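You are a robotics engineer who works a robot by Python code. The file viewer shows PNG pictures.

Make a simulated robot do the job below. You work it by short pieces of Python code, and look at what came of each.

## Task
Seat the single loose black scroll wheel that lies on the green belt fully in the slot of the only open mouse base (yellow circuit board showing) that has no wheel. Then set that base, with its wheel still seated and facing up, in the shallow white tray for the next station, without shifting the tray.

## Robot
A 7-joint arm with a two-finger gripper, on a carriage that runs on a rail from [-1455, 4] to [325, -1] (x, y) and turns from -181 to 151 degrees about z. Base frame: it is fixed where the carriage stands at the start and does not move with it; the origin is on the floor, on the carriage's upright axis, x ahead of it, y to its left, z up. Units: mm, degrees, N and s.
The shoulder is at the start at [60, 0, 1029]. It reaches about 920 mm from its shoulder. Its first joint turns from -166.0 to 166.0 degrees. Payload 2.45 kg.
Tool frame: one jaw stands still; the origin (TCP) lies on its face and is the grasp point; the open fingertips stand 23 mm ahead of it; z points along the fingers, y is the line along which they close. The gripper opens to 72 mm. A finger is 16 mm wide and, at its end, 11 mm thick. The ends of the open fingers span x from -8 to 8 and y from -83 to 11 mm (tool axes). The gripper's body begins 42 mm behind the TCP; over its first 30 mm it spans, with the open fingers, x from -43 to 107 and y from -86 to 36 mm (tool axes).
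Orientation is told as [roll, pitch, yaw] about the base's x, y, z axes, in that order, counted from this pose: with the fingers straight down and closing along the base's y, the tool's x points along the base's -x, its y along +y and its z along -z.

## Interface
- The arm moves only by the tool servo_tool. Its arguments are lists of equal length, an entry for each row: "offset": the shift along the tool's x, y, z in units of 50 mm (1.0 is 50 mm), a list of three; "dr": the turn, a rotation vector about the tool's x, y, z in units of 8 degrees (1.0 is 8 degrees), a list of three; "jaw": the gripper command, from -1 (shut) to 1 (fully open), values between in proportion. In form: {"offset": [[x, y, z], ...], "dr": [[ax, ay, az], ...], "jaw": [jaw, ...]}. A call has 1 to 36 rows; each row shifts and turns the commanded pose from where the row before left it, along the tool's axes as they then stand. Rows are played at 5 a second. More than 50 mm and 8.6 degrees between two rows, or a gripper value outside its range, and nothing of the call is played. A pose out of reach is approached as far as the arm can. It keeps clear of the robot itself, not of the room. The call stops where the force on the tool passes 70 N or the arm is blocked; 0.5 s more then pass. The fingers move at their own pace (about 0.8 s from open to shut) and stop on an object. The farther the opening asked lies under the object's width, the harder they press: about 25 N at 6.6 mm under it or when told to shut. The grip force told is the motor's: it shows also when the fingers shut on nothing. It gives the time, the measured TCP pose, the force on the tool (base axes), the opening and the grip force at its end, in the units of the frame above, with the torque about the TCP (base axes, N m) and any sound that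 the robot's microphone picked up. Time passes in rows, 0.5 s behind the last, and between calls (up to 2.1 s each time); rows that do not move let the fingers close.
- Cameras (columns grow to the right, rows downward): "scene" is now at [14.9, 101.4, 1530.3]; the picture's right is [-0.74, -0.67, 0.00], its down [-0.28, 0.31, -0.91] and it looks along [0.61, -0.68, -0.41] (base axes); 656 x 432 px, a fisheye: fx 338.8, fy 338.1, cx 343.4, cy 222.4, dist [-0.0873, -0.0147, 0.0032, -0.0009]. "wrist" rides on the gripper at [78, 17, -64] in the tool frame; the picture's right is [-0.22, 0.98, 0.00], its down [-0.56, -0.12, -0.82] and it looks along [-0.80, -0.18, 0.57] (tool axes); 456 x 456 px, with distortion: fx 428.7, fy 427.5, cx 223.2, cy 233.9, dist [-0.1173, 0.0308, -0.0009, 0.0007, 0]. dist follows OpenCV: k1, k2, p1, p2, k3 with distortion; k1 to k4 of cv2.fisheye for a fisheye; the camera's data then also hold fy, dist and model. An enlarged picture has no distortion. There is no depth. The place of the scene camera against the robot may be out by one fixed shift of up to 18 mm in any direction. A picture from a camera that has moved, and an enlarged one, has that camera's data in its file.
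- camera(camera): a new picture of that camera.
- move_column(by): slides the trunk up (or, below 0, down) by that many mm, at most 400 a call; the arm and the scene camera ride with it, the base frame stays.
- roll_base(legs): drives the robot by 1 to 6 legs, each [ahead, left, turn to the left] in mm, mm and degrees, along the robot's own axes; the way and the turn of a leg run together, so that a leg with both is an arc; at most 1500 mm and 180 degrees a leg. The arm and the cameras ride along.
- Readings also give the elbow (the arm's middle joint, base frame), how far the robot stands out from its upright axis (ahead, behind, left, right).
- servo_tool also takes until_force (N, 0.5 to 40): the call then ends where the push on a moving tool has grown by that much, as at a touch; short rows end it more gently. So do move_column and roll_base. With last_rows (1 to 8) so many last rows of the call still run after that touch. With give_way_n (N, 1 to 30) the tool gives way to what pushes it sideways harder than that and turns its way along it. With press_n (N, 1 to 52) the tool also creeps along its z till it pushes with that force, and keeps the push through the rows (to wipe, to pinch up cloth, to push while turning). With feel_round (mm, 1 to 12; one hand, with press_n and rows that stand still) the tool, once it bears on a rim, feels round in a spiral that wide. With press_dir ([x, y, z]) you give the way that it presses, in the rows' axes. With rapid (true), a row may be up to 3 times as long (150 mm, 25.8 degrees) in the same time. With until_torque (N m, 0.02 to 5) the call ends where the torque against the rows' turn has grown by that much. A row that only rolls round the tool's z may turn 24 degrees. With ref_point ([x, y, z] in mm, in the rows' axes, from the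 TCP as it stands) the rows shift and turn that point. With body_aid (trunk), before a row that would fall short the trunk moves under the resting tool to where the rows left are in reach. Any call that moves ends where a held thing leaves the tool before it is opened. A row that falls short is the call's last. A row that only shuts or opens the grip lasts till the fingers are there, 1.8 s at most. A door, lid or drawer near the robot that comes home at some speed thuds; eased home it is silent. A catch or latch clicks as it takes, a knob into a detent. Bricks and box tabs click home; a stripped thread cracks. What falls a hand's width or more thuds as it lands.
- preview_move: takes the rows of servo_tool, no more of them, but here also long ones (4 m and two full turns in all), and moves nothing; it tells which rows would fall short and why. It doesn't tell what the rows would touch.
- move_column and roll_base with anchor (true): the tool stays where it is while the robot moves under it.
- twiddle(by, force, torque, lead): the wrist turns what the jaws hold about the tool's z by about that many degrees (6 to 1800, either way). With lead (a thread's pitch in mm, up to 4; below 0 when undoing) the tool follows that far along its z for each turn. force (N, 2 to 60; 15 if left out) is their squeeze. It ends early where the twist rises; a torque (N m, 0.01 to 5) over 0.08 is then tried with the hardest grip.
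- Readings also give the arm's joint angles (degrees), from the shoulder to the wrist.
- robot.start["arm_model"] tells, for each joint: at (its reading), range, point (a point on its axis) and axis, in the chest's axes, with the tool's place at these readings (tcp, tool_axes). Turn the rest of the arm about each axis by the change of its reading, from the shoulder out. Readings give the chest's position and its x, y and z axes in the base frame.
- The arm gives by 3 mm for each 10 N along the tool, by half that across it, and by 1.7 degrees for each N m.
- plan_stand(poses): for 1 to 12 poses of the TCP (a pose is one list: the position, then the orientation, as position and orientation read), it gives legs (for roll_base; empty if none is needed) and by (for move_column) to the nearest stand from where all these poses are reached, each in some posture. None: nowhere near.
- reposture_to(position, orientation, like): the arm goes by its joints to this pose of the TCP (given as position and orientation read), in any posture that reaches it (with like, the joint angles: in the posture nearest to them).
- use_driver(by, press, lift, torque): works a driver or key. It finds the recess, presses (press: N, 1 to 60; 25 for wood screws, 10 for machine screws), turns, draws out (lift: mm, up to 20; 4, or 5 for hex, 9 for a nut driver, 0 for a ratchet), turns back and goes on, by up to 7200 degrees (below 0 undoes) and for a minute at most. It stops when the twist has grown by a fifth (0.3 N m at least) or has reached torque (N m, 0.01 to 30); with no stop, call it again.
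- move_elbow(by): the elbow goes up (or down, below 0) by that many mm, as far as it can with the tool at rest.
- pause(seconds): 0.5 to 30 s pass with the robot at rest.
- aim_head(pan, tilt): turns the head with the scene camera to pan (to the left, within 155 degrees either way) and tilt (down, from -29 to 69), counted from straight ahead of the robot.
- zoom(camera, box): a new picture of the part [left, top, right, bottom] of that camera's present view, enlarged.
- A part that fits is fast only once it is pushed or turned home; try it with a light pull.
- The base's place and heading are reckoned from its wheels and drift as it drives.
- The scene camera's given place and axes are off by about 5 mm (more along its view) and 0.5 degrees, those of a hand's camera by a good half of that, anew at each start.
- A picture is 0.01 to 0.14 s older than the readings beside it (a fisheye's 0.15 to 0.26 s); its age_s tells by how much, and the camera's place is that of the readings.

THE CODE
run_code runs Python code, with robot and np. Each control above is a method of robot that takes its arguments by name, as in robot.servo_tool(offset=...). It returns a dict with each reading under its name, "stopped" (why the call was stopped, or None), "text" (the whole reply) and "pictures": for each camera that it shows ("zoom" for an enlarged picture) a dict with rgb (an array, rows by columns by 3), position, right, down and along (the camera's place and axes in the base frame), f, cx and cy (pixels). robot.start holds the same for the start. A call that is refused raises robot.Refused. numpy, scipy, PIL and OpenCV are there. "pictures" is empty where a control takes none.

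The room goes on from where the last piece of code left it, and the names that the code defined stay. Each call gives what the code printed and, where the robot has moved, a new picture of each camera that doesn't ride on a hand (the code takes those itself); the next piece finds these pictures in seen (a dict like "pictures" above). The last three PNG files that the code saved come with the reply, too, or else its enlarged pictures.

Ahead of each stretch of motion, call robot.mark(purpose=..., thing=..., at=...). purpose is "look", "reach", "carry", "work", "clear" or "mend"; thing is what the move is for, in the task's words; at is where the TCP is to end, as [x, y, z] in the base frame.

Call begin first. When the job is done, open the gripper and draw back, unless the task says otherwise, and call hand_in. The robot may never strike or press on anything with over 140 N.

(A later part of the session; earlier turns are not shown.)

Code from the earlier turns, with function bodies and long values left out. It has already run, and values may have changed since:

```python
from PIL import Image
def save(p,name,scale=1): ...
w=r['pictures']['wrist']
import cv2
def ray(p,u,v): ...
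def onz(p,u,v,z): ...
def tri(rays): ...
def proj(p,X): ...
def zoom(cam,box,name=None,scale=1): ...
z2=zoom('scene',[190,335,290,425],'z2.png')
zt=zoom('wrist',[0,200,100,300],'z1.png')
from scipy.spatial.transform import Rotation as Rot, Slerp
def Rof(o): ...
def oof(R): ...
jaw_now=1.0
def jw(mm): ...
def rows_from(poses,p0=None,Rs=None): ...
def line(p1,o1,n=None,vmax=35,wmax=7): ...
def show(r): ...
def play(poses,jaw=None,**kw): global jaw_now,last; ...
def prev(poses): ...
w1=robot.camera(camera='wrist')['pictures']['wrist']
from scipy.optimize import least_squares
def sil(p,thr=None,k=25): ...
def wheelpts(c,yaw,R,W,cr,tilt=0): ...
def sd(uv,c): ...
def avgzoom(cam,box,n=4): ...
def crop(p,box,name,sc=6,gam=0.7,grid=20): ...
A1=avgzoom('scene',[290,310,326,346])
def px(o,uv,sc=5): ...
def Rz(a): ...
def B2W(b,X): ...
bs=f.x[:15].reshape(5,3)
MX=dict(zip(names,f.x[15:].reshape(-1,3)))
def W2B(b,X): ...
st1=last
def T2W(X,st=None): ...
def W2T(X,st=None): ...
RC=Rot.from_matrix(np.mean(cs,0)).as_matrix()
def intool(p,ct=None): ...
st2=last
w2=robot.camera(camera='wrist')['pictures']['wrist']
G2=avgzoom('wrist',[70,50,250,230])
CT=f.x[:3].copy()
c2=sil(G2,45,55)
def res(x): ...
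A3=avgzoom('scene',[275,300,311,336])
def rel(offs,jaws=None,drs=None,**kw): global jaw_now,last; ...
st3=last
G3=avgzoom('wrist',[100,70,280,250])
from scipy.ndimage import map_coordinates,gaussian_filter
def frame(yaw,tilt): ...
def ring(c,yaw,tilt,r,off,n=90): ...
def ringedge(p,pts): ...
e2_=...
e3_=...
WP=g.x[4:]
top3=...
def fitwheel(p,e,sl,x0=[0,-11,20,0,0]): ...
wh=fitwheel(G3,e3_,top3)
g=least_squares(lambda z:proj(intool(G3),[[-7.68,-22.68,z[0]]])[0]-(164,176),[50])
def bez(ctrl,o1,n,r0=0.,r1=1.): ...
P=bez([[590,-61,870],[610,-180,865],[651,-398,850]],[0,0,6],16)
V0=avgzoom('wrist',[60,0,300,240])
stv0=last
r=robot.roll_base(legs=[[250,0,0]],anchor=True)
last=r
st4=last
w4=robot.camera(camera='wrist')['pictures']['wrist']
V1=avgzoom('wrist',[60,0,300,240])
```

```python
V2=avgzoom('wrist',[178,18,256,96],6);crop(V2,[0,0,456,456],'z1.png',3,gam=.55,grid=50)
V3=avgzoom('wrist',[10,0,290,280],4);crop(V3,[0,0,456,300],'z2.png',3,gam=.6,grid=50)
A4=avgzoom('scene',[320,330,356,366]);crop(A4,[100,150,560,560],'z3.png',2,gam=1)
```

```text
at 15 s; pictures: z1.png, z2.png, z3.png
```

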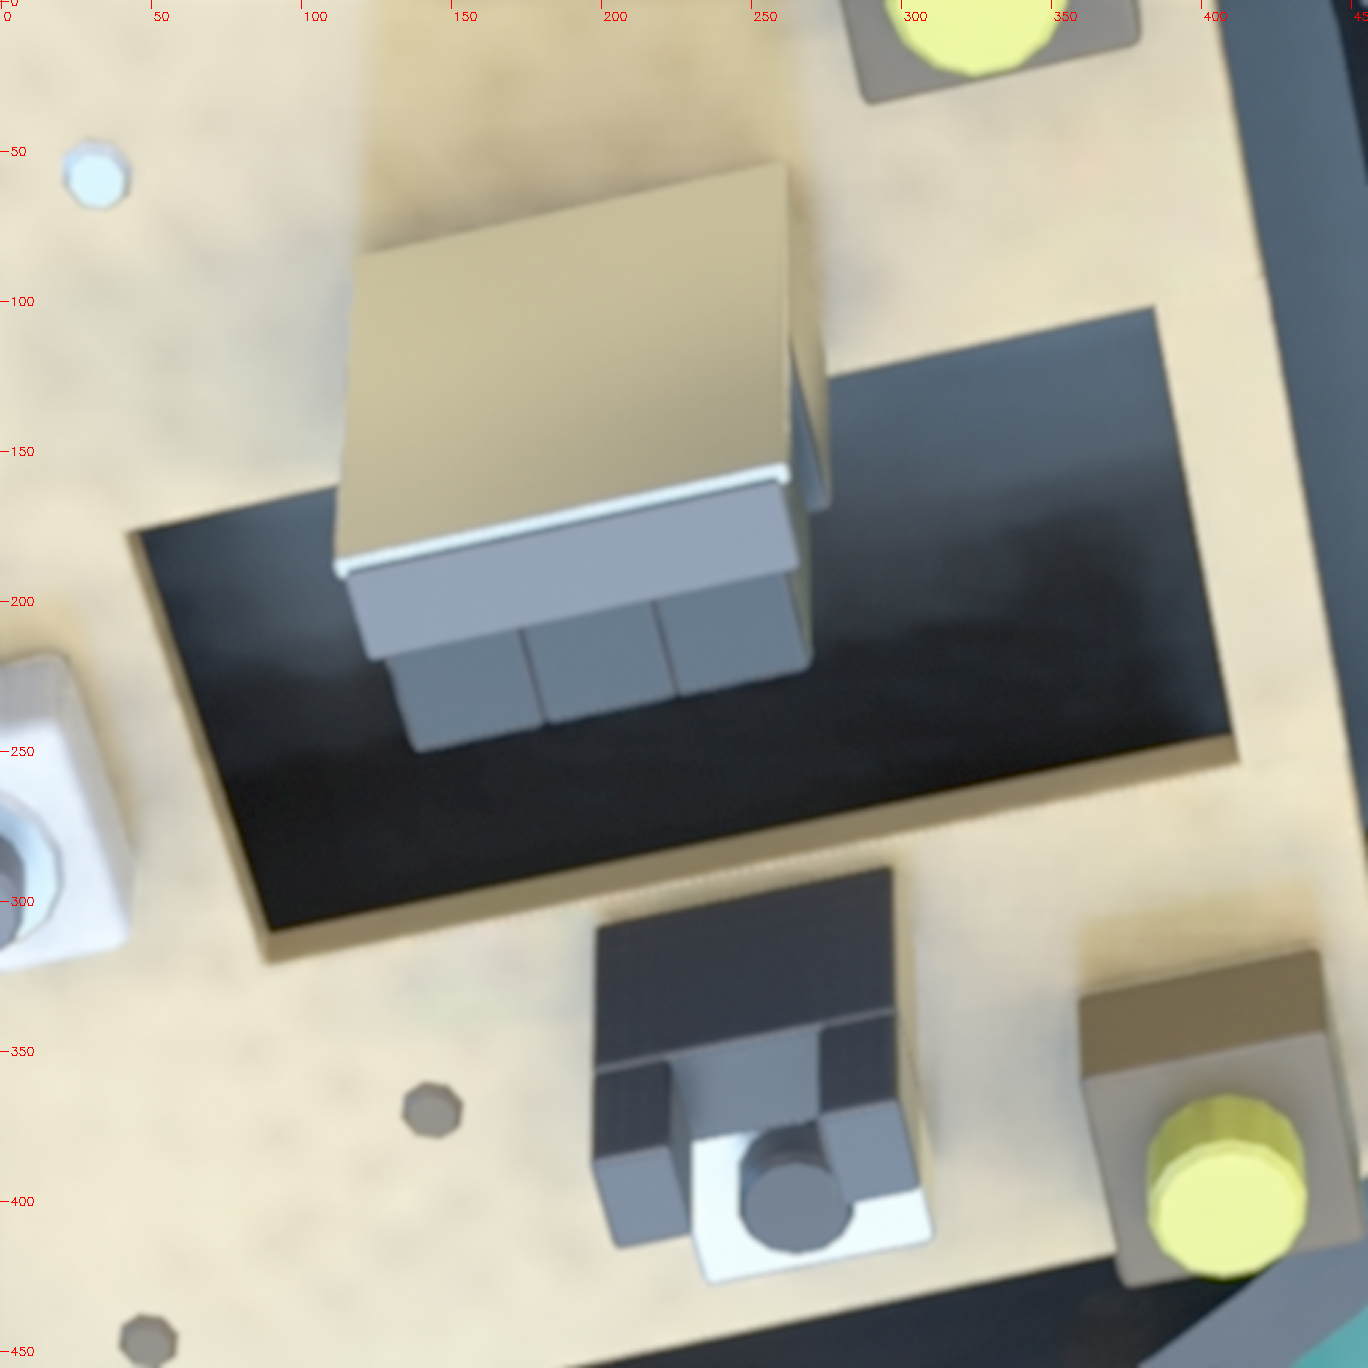

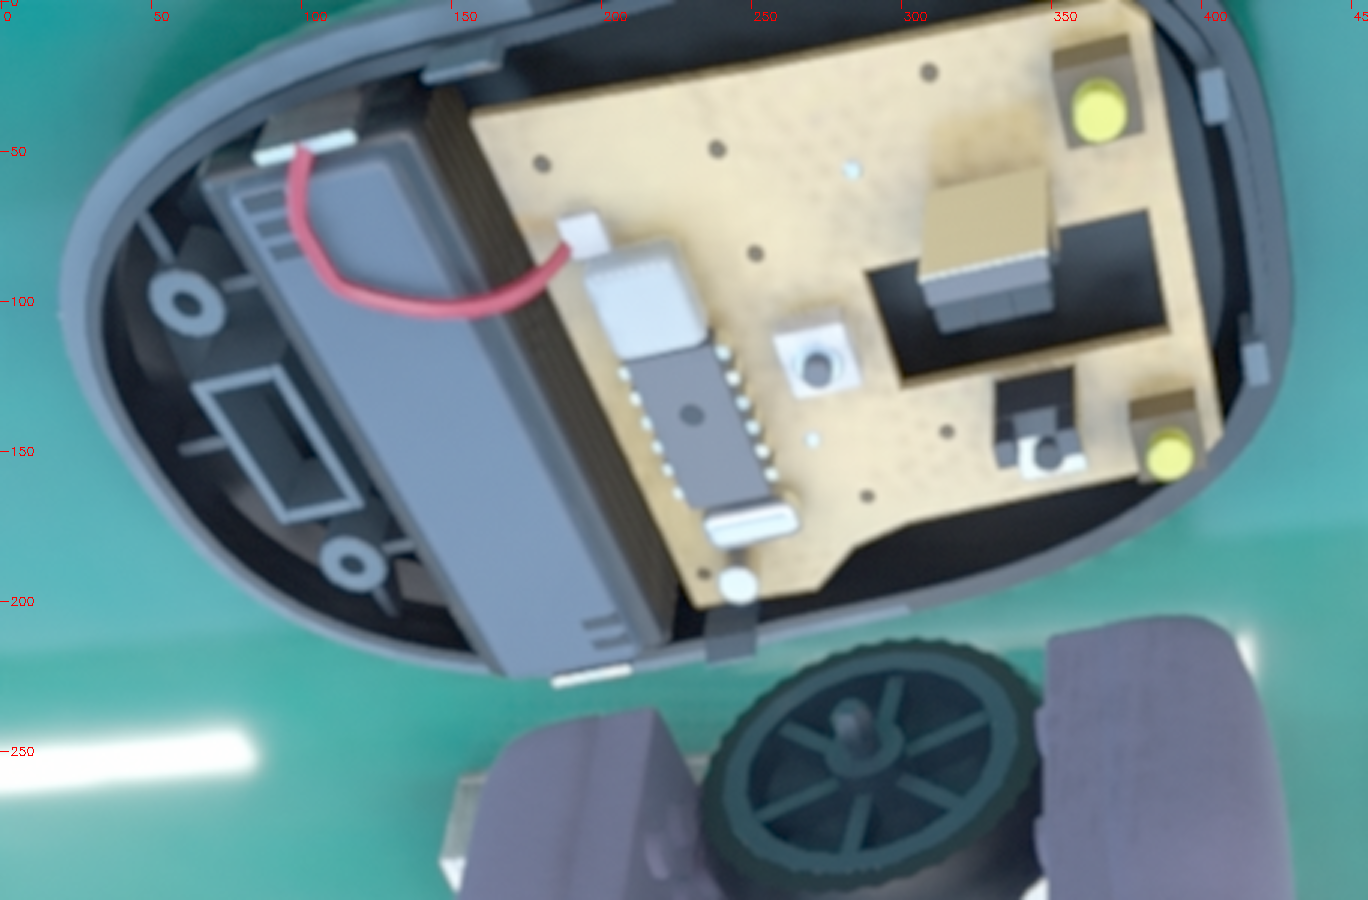

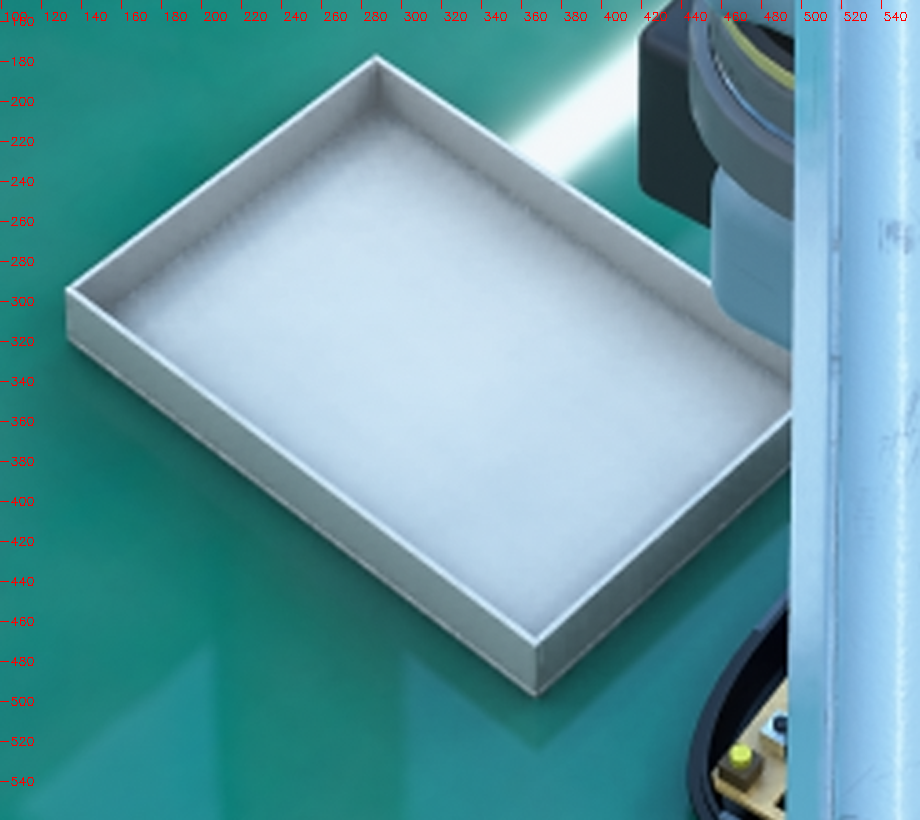

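```python
o3=dict(ysL=(1100,116),ysR=(1169,458),btn=(817,373),chip=(692,415),cap=(737,584),conn=(586,238),h1=(929,72),h2=(717,149),h3=(755,253),h4=(542,164),h5=(867,496),w1=(852,170),bossL=(186,303),bossR=(352,564),etf=(1048,248),etr=(919,278),ebf=(1046,166),srR=(901,389))
def inworld(p,st):
    q=dict(p);Rw=np.stack([p['right'],p['down'],p['along']],1)@RC.T
    q['position']=np.array(p['position'])+Rw@(CT-np.array([78,17.3,-64.5]));return q
for p,st in ((V0,stv0),(V3,st4),(G3,st3),(G2,st2),(w1,st1),(w,robot.start)):
    Rw=np.stack([p['right'],p['down'],p['along']],1)@RC.T;print(W2T(p['position'],st).round(1),oof(Rw).round(2),st['orientation'])
V3w=inworld(V3,st4);V2w=inworld(V2,st4)
g=least_squares(lambda b:(proj(V3w,B2W(b,[MX[n] for n in o3]))-np.array([px((0,0),o3[n],3) for n in o3])).ravel(),[668,-425,96,750],loss='soft_l1');print(g.x,np.abs(g.fun).mean());bt=g.x
zp=bt[3]+8
def P2(uv,z): return W2B(bt,onz(V2w,*px((0,0),uv,3),zp+z))[0].round(2)
for n,uv in dict(srL=(124,533),sfL=(1155,305),sfR=(1241,762),srR=(266,965),ebr=(357,257),ebf=(785,163),fbr=(597,927),fbf=(892,866),ebackbot=(828,508)).items(): print(n,P2(uv,0))
def ht(top,bot):
    b=P2(bot,0);g=least_squares(lambda z:(W2B(bt,onz(V2w,*px((0,0),top,3),zp+z[0]))[0]-b)[:2],[5]);return g.x[0].round(2),g.fun.round(2)
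print('enc',ht((334,562),(357,257)),ht((786,463),(785,163)),'floor',ht((595,1067),(597,927)),ht((893,1008),(892,866)),'fork top',ht((593,1161),(597,927)),ht((898,1100),(892,866)),'pcb',ht((271,931),(266,965)))
he=ht((786,463),(785,163))[0];hf=ht((898,1100),(892,866))[0]
for uv in [(369,659),(799,565),(414,753),(546,724),(679,696),(812,665)]: print(uv,P2(uv,he),P2(uv,he-.5))
for uv in [(593,1161),(670,1146),(820,1116),(898,1100),(617,1248),(920,1187)]: print(uv,P2(uv,hf))
H1=avgzoom('wrist',[146,118,224,196],8);crop(H1,[0,0,456,456],'z1.png',3,gam=.45,grid=50)
```

```text
[[ 79.3  18.3 -64.6]] [ 0.28 -0.22  6.21] [0.1, -0.2, 6.2]
[[ 78.5  18.9 -63.7]] [ 0.25 -0.27  6.06] [0.2, -0.2, 6.1]
[[ 78.4  18.3 -66.2]] [0.02 0.16 2.85] [-0.1, 0.2, 2.6]
[[ 79.1  17.9 -63.7]] [-0.09  0.15  2.69] [-0.2, 0.1, 2.7]
[[ 77.4  18.5 -64.7]] [0.02 0.03 0.1 ] [0.1, 0.0, 0.1]
[[ 77.7  17.2 -65.8]] [ 0.08 -0.13  0.1 ] [0.0, -0.1, 0.1]
[ 666.08651112 -418.69437877   96.24108425  748.29026624] 0.5109813000264136
srL [5.49 4.5  8.  ]
sfL [30.47  4.53  8.  ]
sfR [30.42 -7.42  8.  ]
srR [ 5.51 -7.44  8.  ]
ebr [12.75  9.8   8.  ]
ebf [22.86  9.74  8.  ]
fbr [13.9  -8.28  8.  ]
fbf [21.47 -8.27  8.  ]
ebackbot [21.99  1.35  8.  ]
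enc (np.float64(12.36), array([-0.12,  0.04])) (np.float64(12.17), array([-0.03,  0.01])) floor (np.float64(5.75), array([ 0.01, -0.  ])) (np.float64(5.84), array([-0.05,  0.01])) fork top (np.float64(9.49), array([ 0., -0.])) (np.float64(9.51), array([ 0.02, -0.  ])) pcb (np.float64(-1.44), array([ 0.07, -0.02]))
(369, 659) [12.71  7.32 20.17] [12.61  7.02 19.67]
(799, 565) [22.58  7.35 20.17] [22.51  7.05 19.67]
(414, 753) [13.08  4.86 20.17] [12.98  4.56 19.67]
(546, 724) [16.17  4.89 20.17] [16.08  4.58 19.67]
(679, 696) [19.25  4.88 20.17] [19.18  4.57 19.67]
(812, 665) [22.33  4.95 20.17] [22.26  4.64 19.67]
(593, 1161) [13.91 -8.27 17.51]
(670, 1146) [15.83 -8.28 17.51]
(820, 1116) [19.56 -8.28 17.51]
(898, 1100) [21.49 -8.27 17.51]
(617, 1248) [ 13.88 -10.81  17.51]
(920, 1187) [ 21.5  -10.78  17.51]
at 15 s; pictures: z1.png
```

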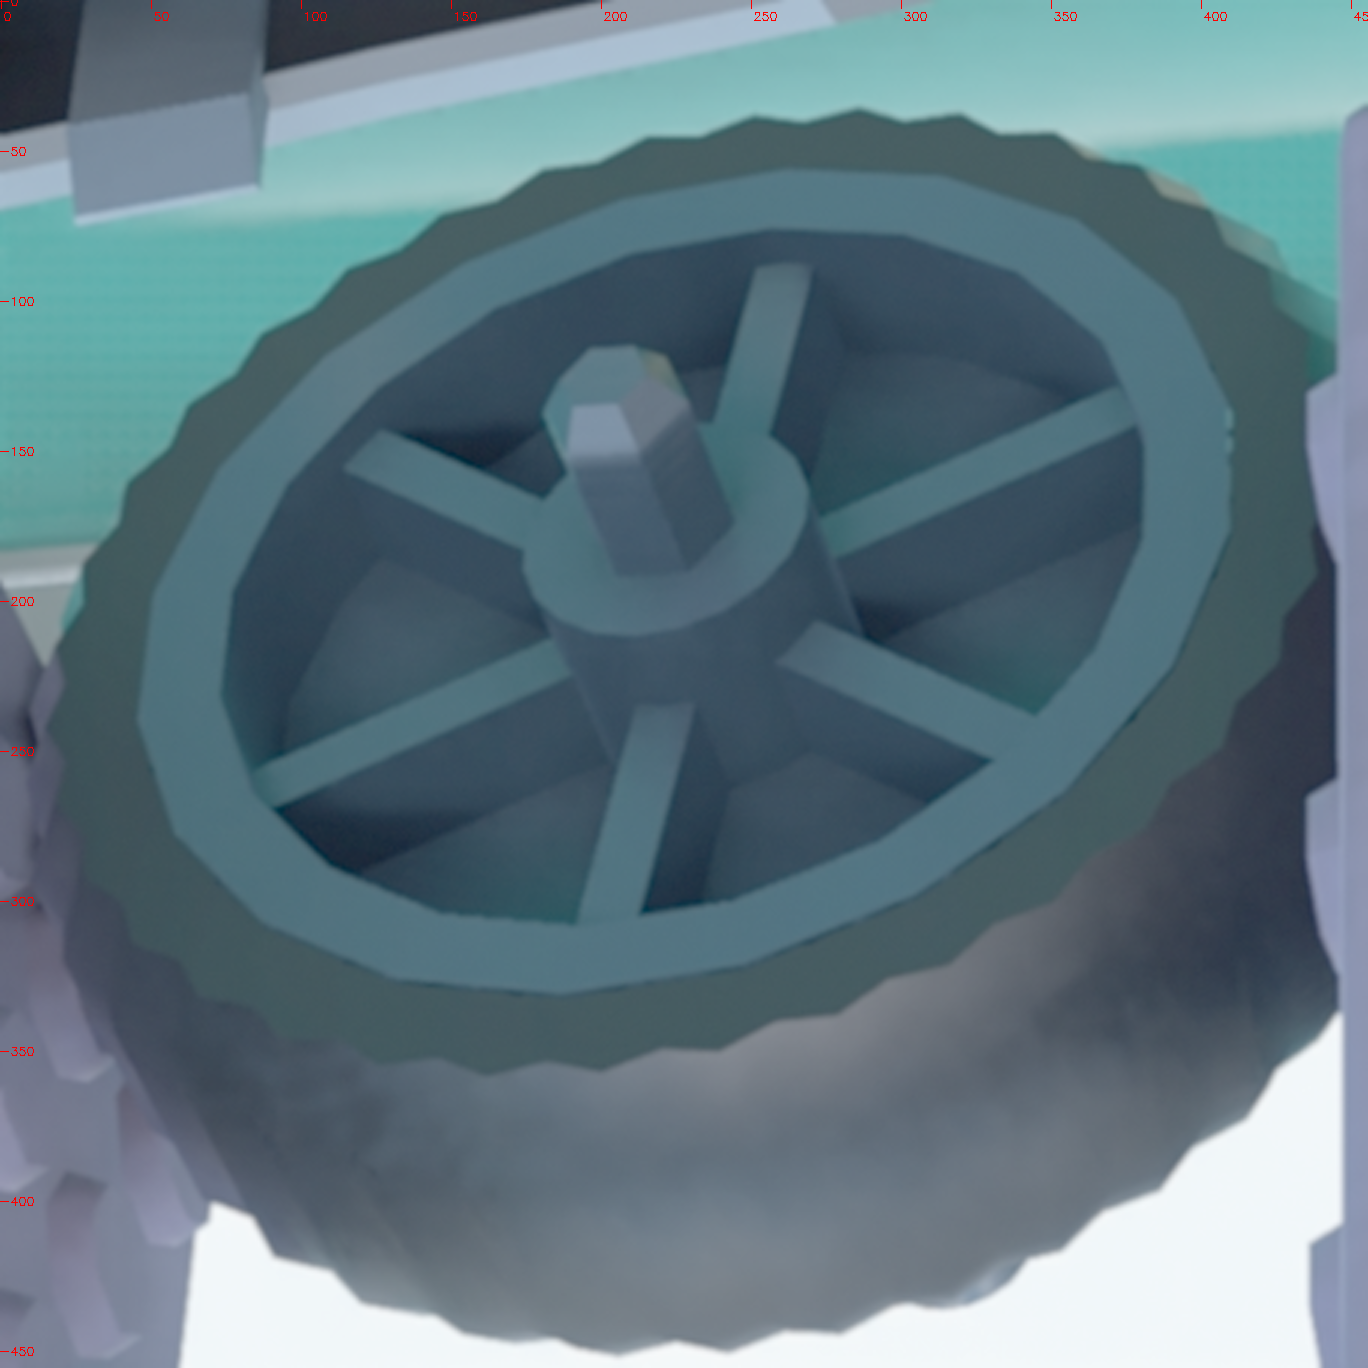

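```python
eH=ringedge(H1,np.array([(137,718),(175,835),(265,925),(395,978),(565,993),(745,965),(915,897),(1065,790),(1173,668),(1230,530),(1230,410),(1178,297),(1080,220),(945,175),(790,168),(620,200),(465,262),(325,355),(220,468),(155,595)])/3)
slH=np.array([(275,1255),(362,1303),(465,1332),(620,1355),(725,1352),(840,1332),(1060,1250),(1160,1190),(1245,1118),(858,108),(755,117),(648,138),(960,115),(545,170),(445,213),(348,270),(265,335),(190,407)])/3
wh=fitwheel(H1,eH,slH)
def along_axle(p,uv,wh):
    ax=frame(wh[3],wh[4])[0];g=least_squares(lambda t:proj(intool(p),wh[:3]+ax*t[0])[0]-uv,[5]);return g.x.round(2),g.fun.round(1)
print('tip',along_axle(H1,px((0,0),(604,376),3),wh),'hub',along_axle(H1,px((0,0),(666,529),3),wh))
def triB(uv3,uvs):
    o,d=ray(V3w,*px((0,0),uv3,3));o2,d2=ray(A1,*px((220,240),uvs))
    X,e=tri([(W2B(bt,o)[0],d@Rz(bt[2])),(W2B(bs[0],o2)[0],d2@Rz(bs[0][2]))]);return X.round(1),round(e[0],2)
for n,a,b in [('clipR',(1254,363),(116,724)),('clipL',(1213,95),(325,848)),('btn',(817,373),(502,478)),('swbody',(862,386),(455,500)),('battcontL',(305,146),(987,392)),('battcontR',(592,676),(525,142)),('sideclipR',(733,655),(403,232)),('sideclipL',(460,72),(905,510))]: print(n,triB(a,b))
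```

```text
[ -0.24 -11.02  20.66  -0.15   0.49] 1.0803164948241393
tip (array([7.24]), array([-0.3,  0.1])) hub (array([4.01]), array([-0.3,  0.1]))
clipR (array([ 36.8, -12.7,   6.4]), np.float64(0.05))
clipL (array([36.9, 11.8,  6.5]), np.float64(0.04))
btn (array([-0. , -1. , 12.6]), np.float64(0.03))
swbody (array([ 2.9, -4.2, 10.7]), np.float64(0.16))
battcontL (array([-32. ,  27.6,  14. ]), np.float64(0.01))
battcontR (array([-32.3, -27.4,  13.6]), np.float64(0.19))
sideclipR (array([-18.3, -29.5,  12. ]), np.float64(0.06))
sideclipL (array([-18.9,  28.9,  11.1]), np.float64(0.13))
at 15 s; pictures: none, as the robot has not moved
```

```python
G4=avgzoom('wrist',[100,70,280,250])
def shift(a,b,box):
    A=a['rgb'][box[1]:box[3],box[0]:box[2]].sum(2).astype(np.float32);B=b['rgb'][box[1]:box[3],box[0]:box[2]].sum(2).astype(np.float32)
    M=np.eye(2,3,dtype=np.float32);cc,M=cv2.findTransformECC(A,B,M,cv2.MOTION_TRANSLATION,(3,200,1e-6),None,3);return round(cc,3),M[:,2].round(2)
print(shift(G3,G4,[160,175,275,255]))
e4_=ringedge(G4,e3_+shift(G3,G4,[160,175,275,255])[1]);print(cv2.fitEllipse(e3_.astype(np.float32)),cv2.fitEllipse(e4_.astype(np.float32)))
for z in (19.7,20,20.3,20.6):
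    g=least_squares(lambda x:sd(proj(intool(H1),ring([x[0],x[1],z],x[2],x[3],x[4],0)),eH),[3,-11,0,0,9]);print(z,g.x.round(2),np.abs(g.fun).mean().round(2),onz(intool(H1),*px((0,0),(604,376),3),z).round(2),onz(intool(H1),*px((0,0),(666,529),3),z).round(2))
Image.fromarray(np.hstack([G3['rgb'][120:340,80:340],G4['rgb'][120:340,80:340]]).clip(0,127).astype(np.uint8)*2).resize((1560,660),Image.BICUBIC).save('z1.png')
```

```text
(0.79, array([-0.3 , -4.76], dtype=float32))
((216.59127807617188, 213.44627380371094), (110.46405029296875, 164.13287353515625), 68.99014282226562) ((217.27272033691406, 208.80091857910156), (108.70875549316406, 163.0564422607422), 68.12116241455078)
19.7 [  3.91 -10.7   -0.05   0.15   8.85] 0.5 [  7.88 -10.69  19.7 ] [  4.67 -10.69  19.7 ]
20 [  3.64 -10.8   -0.05   0.15   8.88] 0.5 [  7.62 -10.79  20.  ] [  4.4  -10.79  20.  ]
20.3 [  3.36 -10.9   -0.05   0.15   8.91] 0.5 [  7.37 -10.89  20.3 ] [  4.13 -10.89  20.3 ]
20.6 [  3.09 -11.    -0.05   0.15   8.94] 0.5 [  7.11 -10.99  20.6 ] [  3.86 -10.99  20.6 ]
at 15 s; pictures: z1.png
```

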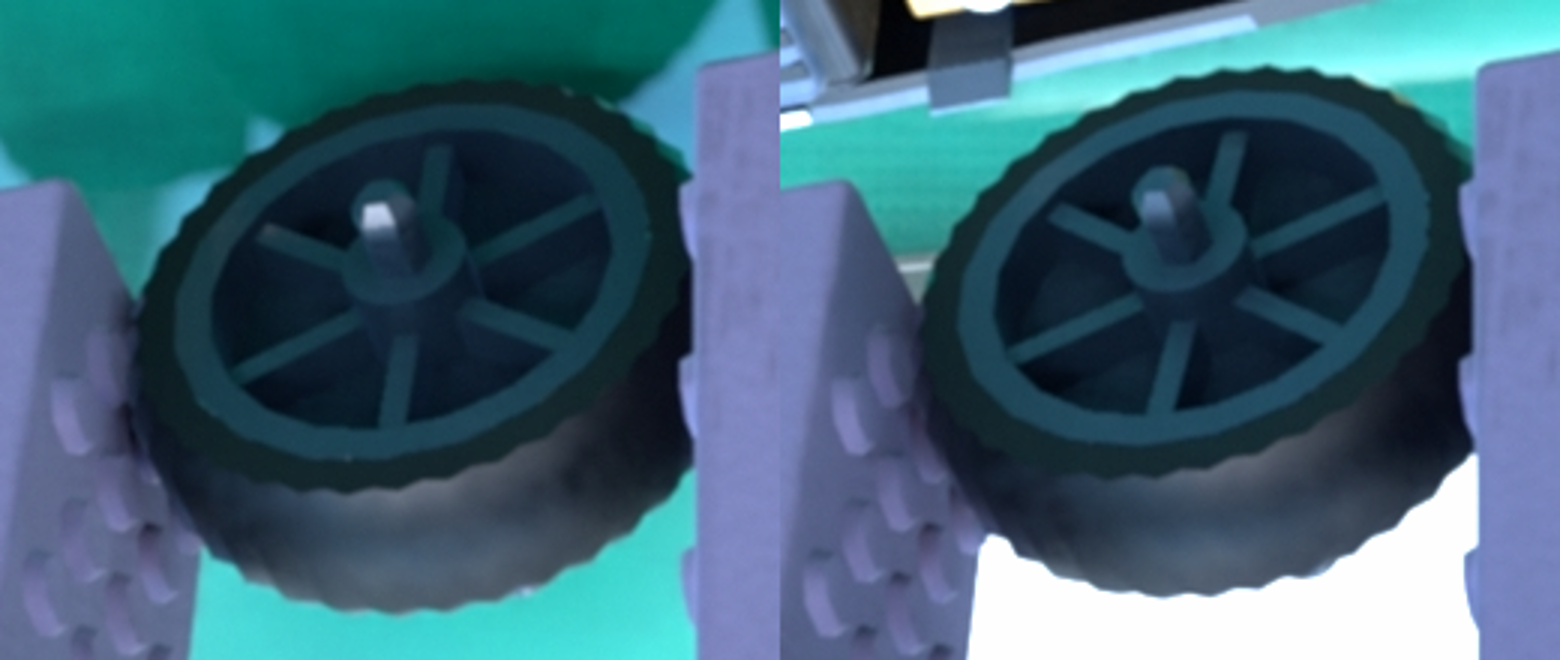

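```python
print(shift(V0,V1,[200,265,285,325]),'base',shift(V0,V1,[120,30,370,200]))
Image.fromarray(np.hstack([V0['rgb'][230:390,160:330],V1['rgb'][230:390,160:330]]).clip(0,127).astype(np.uint8)*2).resize((1360,640),Image.BICUBIC).save('z1.png')
```

```text
(0.996, array([ 0.02, -0.02], dtype=float32)) base (0.995, array([-1.02, -0.36], dtype=float32))
at 15 s; pictures: z1.png
```

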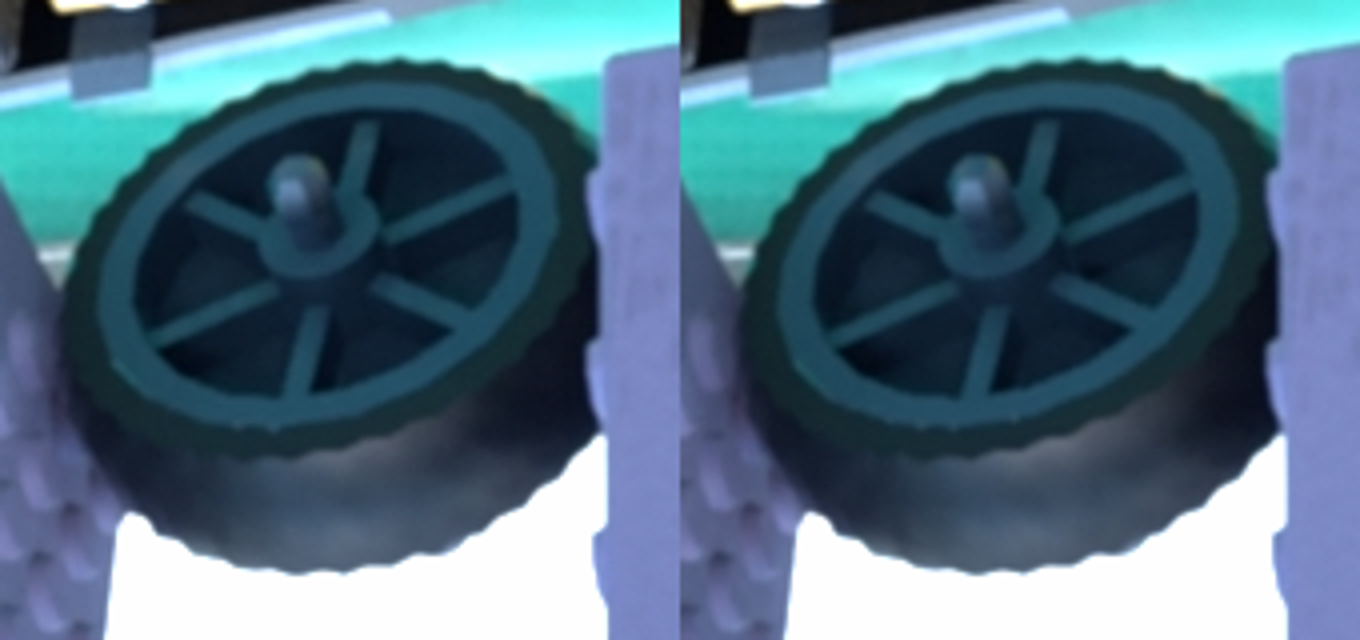

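```python
def blob(p,uv,rad,dark=True):
    a=p['rgb'].astype(float)
    g=-(a[...,0]+a[...,1]) if dark else a[...,2]-a[...,0]
    uv=np.array(uv,float)
    Y,X=np.mgrid[:a.shape[0],:a.shape[1]]
    for k in (2.2,1.5,1.5):
        m=(X-uv[0])**2+(Y-uv[1])**2<(rad*k)**2
        v=g[m];lo,hi=np.percentile(v,25),np.percentile(v,97);wt=np.clip((v-lo)/(hi-lo)*2.5-.75,0,1)
        uv=np.array([(X[m]*wt).sum(),(Y[m]*wt).sum()])/wt.sum()
    return uv
V5=inworld(avgzoom('wrist',[105,0,265,160]),st4)
MP={}
for n in ['h1','h2','h3','h4','w1']:
    uv=blob(V5,proj(V5,B2W(bt,MX[n]))[0],7,n!='w1');MP[n]=W2B(bt,onz(V5,*uv,zp))[0];print(n,uv.round(1),MP[n].round(2))
MP.update(ebr=np.array([12.78,9.77,8]),ebf=np.array([22.86,9.75,8]),etr=np.array([12.62,9.76,20.22]),etf=np.array([22.84,9.76,20.2]),sir=np.array([12.98,4.57,19.67]),sif=np.array([22.26,4.62,19.67]))
WT=np.array([-.15,-11.0,20.62])
def Rcam(p): return np.stack([p['right'],p['down'],p['along']],1)@RC.T
# base pose in tool frame: X_tool = Rb@X_B + tb
Rw=Rcam(V5);Rb=Rw.T@Rz(bt[2]);tb=Rw.T@(np.array([bt[0],bt[1],bt[3]])-V5['position'])+CT
Rgoal=Rw.T@Rof([-4,0,bt[2]-90+.05])
pgoal=Rb@np.array([17.68,-3.45,24])+tb-Rgoal@WT
def relmove(pg,Rg,n,jaw=None,**kw):
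    global last,jaw_now
    t=np.arange(1,n+1)/n;u=np.clip(3*t**2-2*t**3,0,1);sl=Slerp([0,1],Rot.from_matrix([np.eye(3),Rg]))
    off,dr=rows_from([(np.array(pg)*a,sl(a).as_matrix()) for a in u],np.zeros(3),np.eye(3))
    return rel(np.array(off)*50,jaw,np.array(dr)*8,**kw)
print(pgoal,T2W(pgoal))
robot.mark(purpose='carry',thing='scroll wheel to the slot of the mouse base',at=T2W(pgoal)[0].round(1).tolist())
r=relmove(pgoal,Rgoal,7);st5=last
K1=avgzoom('wrist',[40,20,260,240]);crop(K1,[0,0,456,456],'z1.png',3,gam=.6,grid=50)
```

```text
h1 [266.4  29.1] [15.63 19.15  8.  ]
h2 [143.1  73.8] [-2.69 17.12  8.  ]
h3 [165.4 134.6] [-2.73  7.95  8.  ]
h4 [41.2 82.4] [-16.98  19.16   8.  ]
w1 [221.8  85.7] [ 7.44 13.05  8.  ]
[-16.07232645   5.68085272  57.10094035] [[ 666.65450021 -390.02408263  792.77568805]]
{'stopped': None, 't': 16.3, 'position': [667.0, -388.2, 793.5], 'orientation': [-4.0, 0.2, 6.4], 'ft_force': [-0.1, 0.3, -0.5], 'torque': [-0.02, 0.0, 0.02], 'finger_gap': 21.9, 'grip_force': 12.2, 'joint angles': [46.0, 51.9, -0.8, 102.5, -11.7, 26.2, -55.0], 'elbow': [549.8, -250.0, 1249.0]}
at 16 s; pictures: scene, z1.png
```

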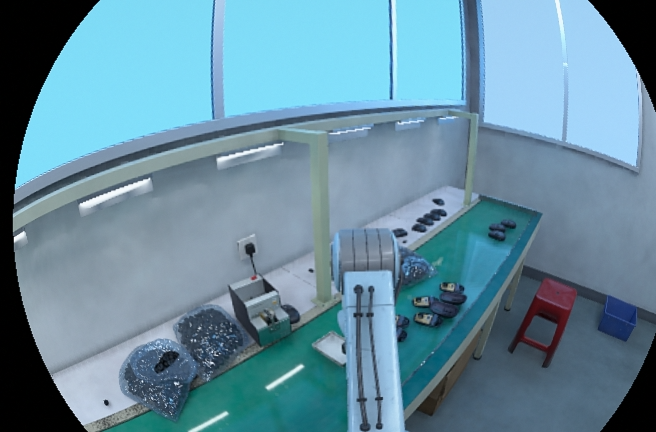

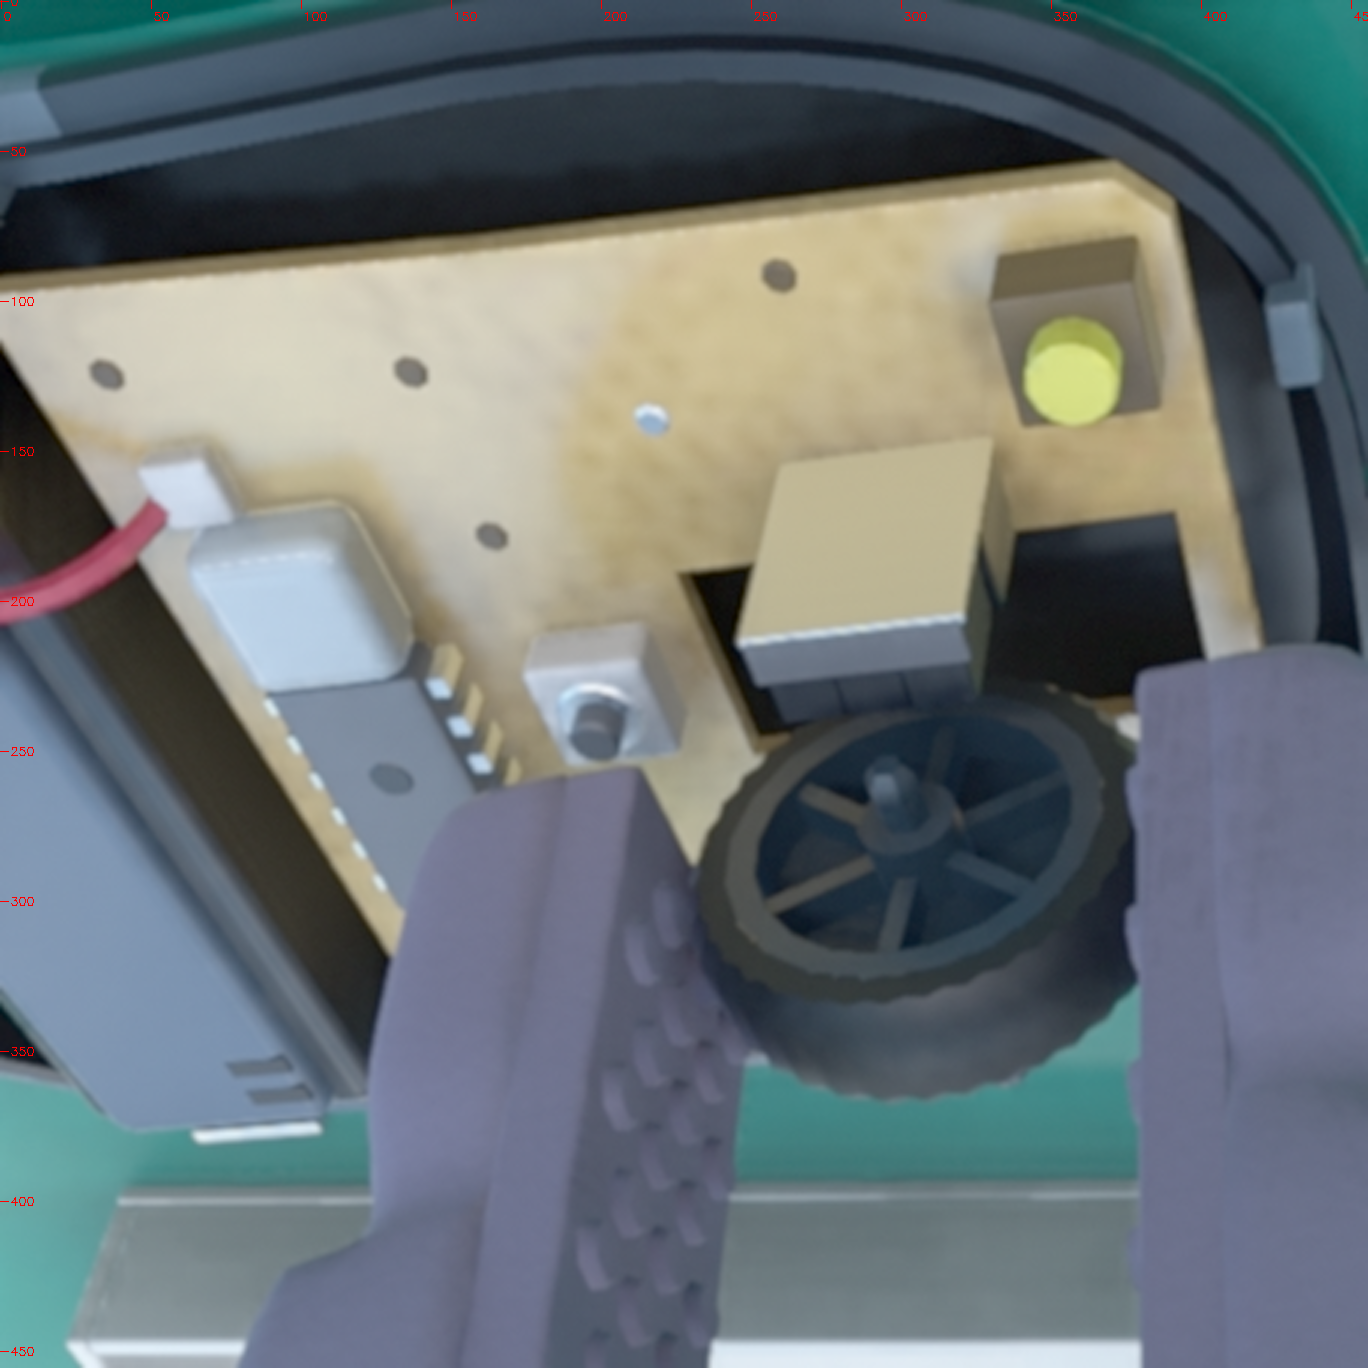

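```python
NM=['h1','h2','h3','h4','w1']
def pnp(p,b0,extra={},init=None):
    q=inworld(p,None);U=[];X=[]
    for n in NM:
        g0=proj(q,B2W(b0,MP[n]))[0] if init is None else init[n]
        U.append(blob(q,g0,6,n!='w1'));X.append(MP[n])
    for n,uv in extra.items(): U.append(uv);X.append(MP[n])
    g=least_squares(lambda b:(proj(q,B2W(b,X))-np.array(U)).ravel(),b0)
    b=g.x;Rw=Rcam(q)
    Rb=Rw.T@Rz(b[2]);tb=Rw.T@(np.array([b[0],b[1],b[3]])-q['position'])+CT
    print('base',b.round(2),'res',np.abs(g.fun).mean().round(2),np.abs(g.fun).max().round(2),'wheel in base',(Rb.T@(WT-tb)).round(2),'axle',(Rb.T@[1,0,0]).round(3),'ori',oof(Rw).round(2))
    return b,Rb,tb,dict(zip(NM,U))
MP.update(srL=np.array([5.49,4.5,8]),sfL=np.array([30.47,4.53,8]),srR=np.array([5.51,-7.44,8]))
ini={n:px((0,0),uv,3) for n,uv in dict(h1=(779,275),h2=(411,372),h3=(491,535),h4=(107,374),w1=(652,420)).items()}
b1,Rb,tb,U1=pnp(K1,bt,init=ini)
ex={n:px((0,0),uv,3) for n,uv in dict(ebr=(780,463),ebf=(992,436),etr=(736,638),etf=(965,612),srL=(677,573),sfL=(1175,511),srR=(755,752)).items()}
b1,Rb,tb,U1=pnp(K1,bt,ex,init=ini)
H2=avgzoom('wrist',[146,118,224,196],4);print(shift(H1,H2,[110,100,340,290]))
H3=avgzoom('wrist',[146,80,224,158],6);crop(H3,[0,0,456,456],'z1.png',3,gam=.5,grid=50)
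print(proj(intool(H3),[Rb@MP[n]+tb for n in ('ebr','ebf','etr','etf','sir','sif')]+[WT+[7.25,0,0]]).round(1)*3+1.5)
```

```text
base [ 667.23 -418.83   95.35  751.08] res 0.04 0.09 wheel in base [18.26 -3.01 22.94] axle [-0.022  1.     0.003] ori [-3.99  0.17  6.6 ]
base [ 667.41 -418.95   95.46  750.74] res 0.38 1.09 wheel in base [18.38 -2.87 23.27] axle [-0.02   1.     0.003] ori [-3.99  0.17  6.6 ]
(0.855, array([-0.04,  0.59], dtype=float32))
[[ 314.1  174. ]
 [ 910.8   95.7]
 [ 186.   677.7]
 [ 826.2  600.9]
 [ 318.9  906.3]
 [ 878.4  841.5]
 [ 608.7 1040.7]]
at 16 s; pictures: z1.png
```

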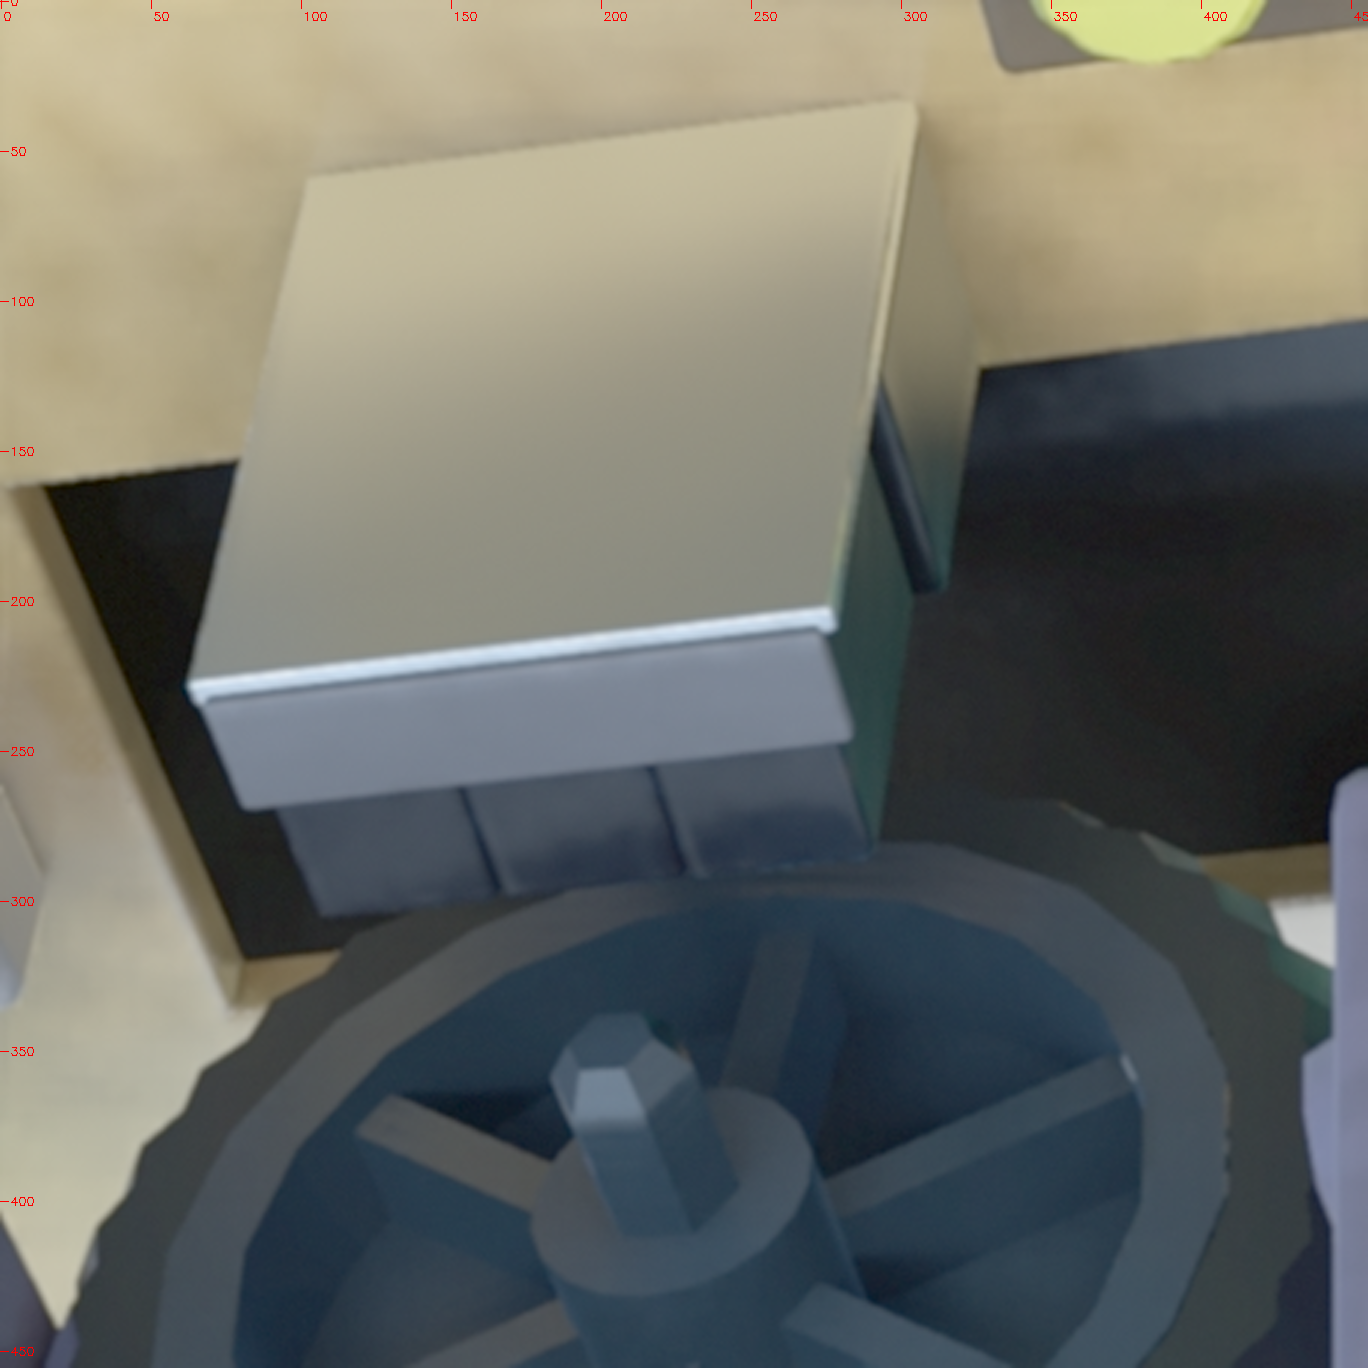

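```python
w5=robot.camera(camera='wrist')['pictures']['wrist'];print(W2T(w5['position']),w5['position'],w4['position'],V0['position'])
K2=avgzoom('wrist',[0,0,456,456]);crop(K2,[0,0,456,456],'z1.png',3,gam=.8,grid=50)
K3=avgzoom('wrist',[230,0,400,170]);crop(K3,[0,0,456,456],'z2.png',2,gam=1,grid=50)
crop(w2,[60,0,320,130],'z3.png',5,gam=1,grid=20)
```

```text
[[ 78.09775767  17.13829813 -64.78108509]] [ 587.2 -375.4  857.2] [ 570.8 -387.4  913.3] [ 570.3 -388.5  913.8]
at 16 s; pictures: z1.png, z2.png, z3.png
```

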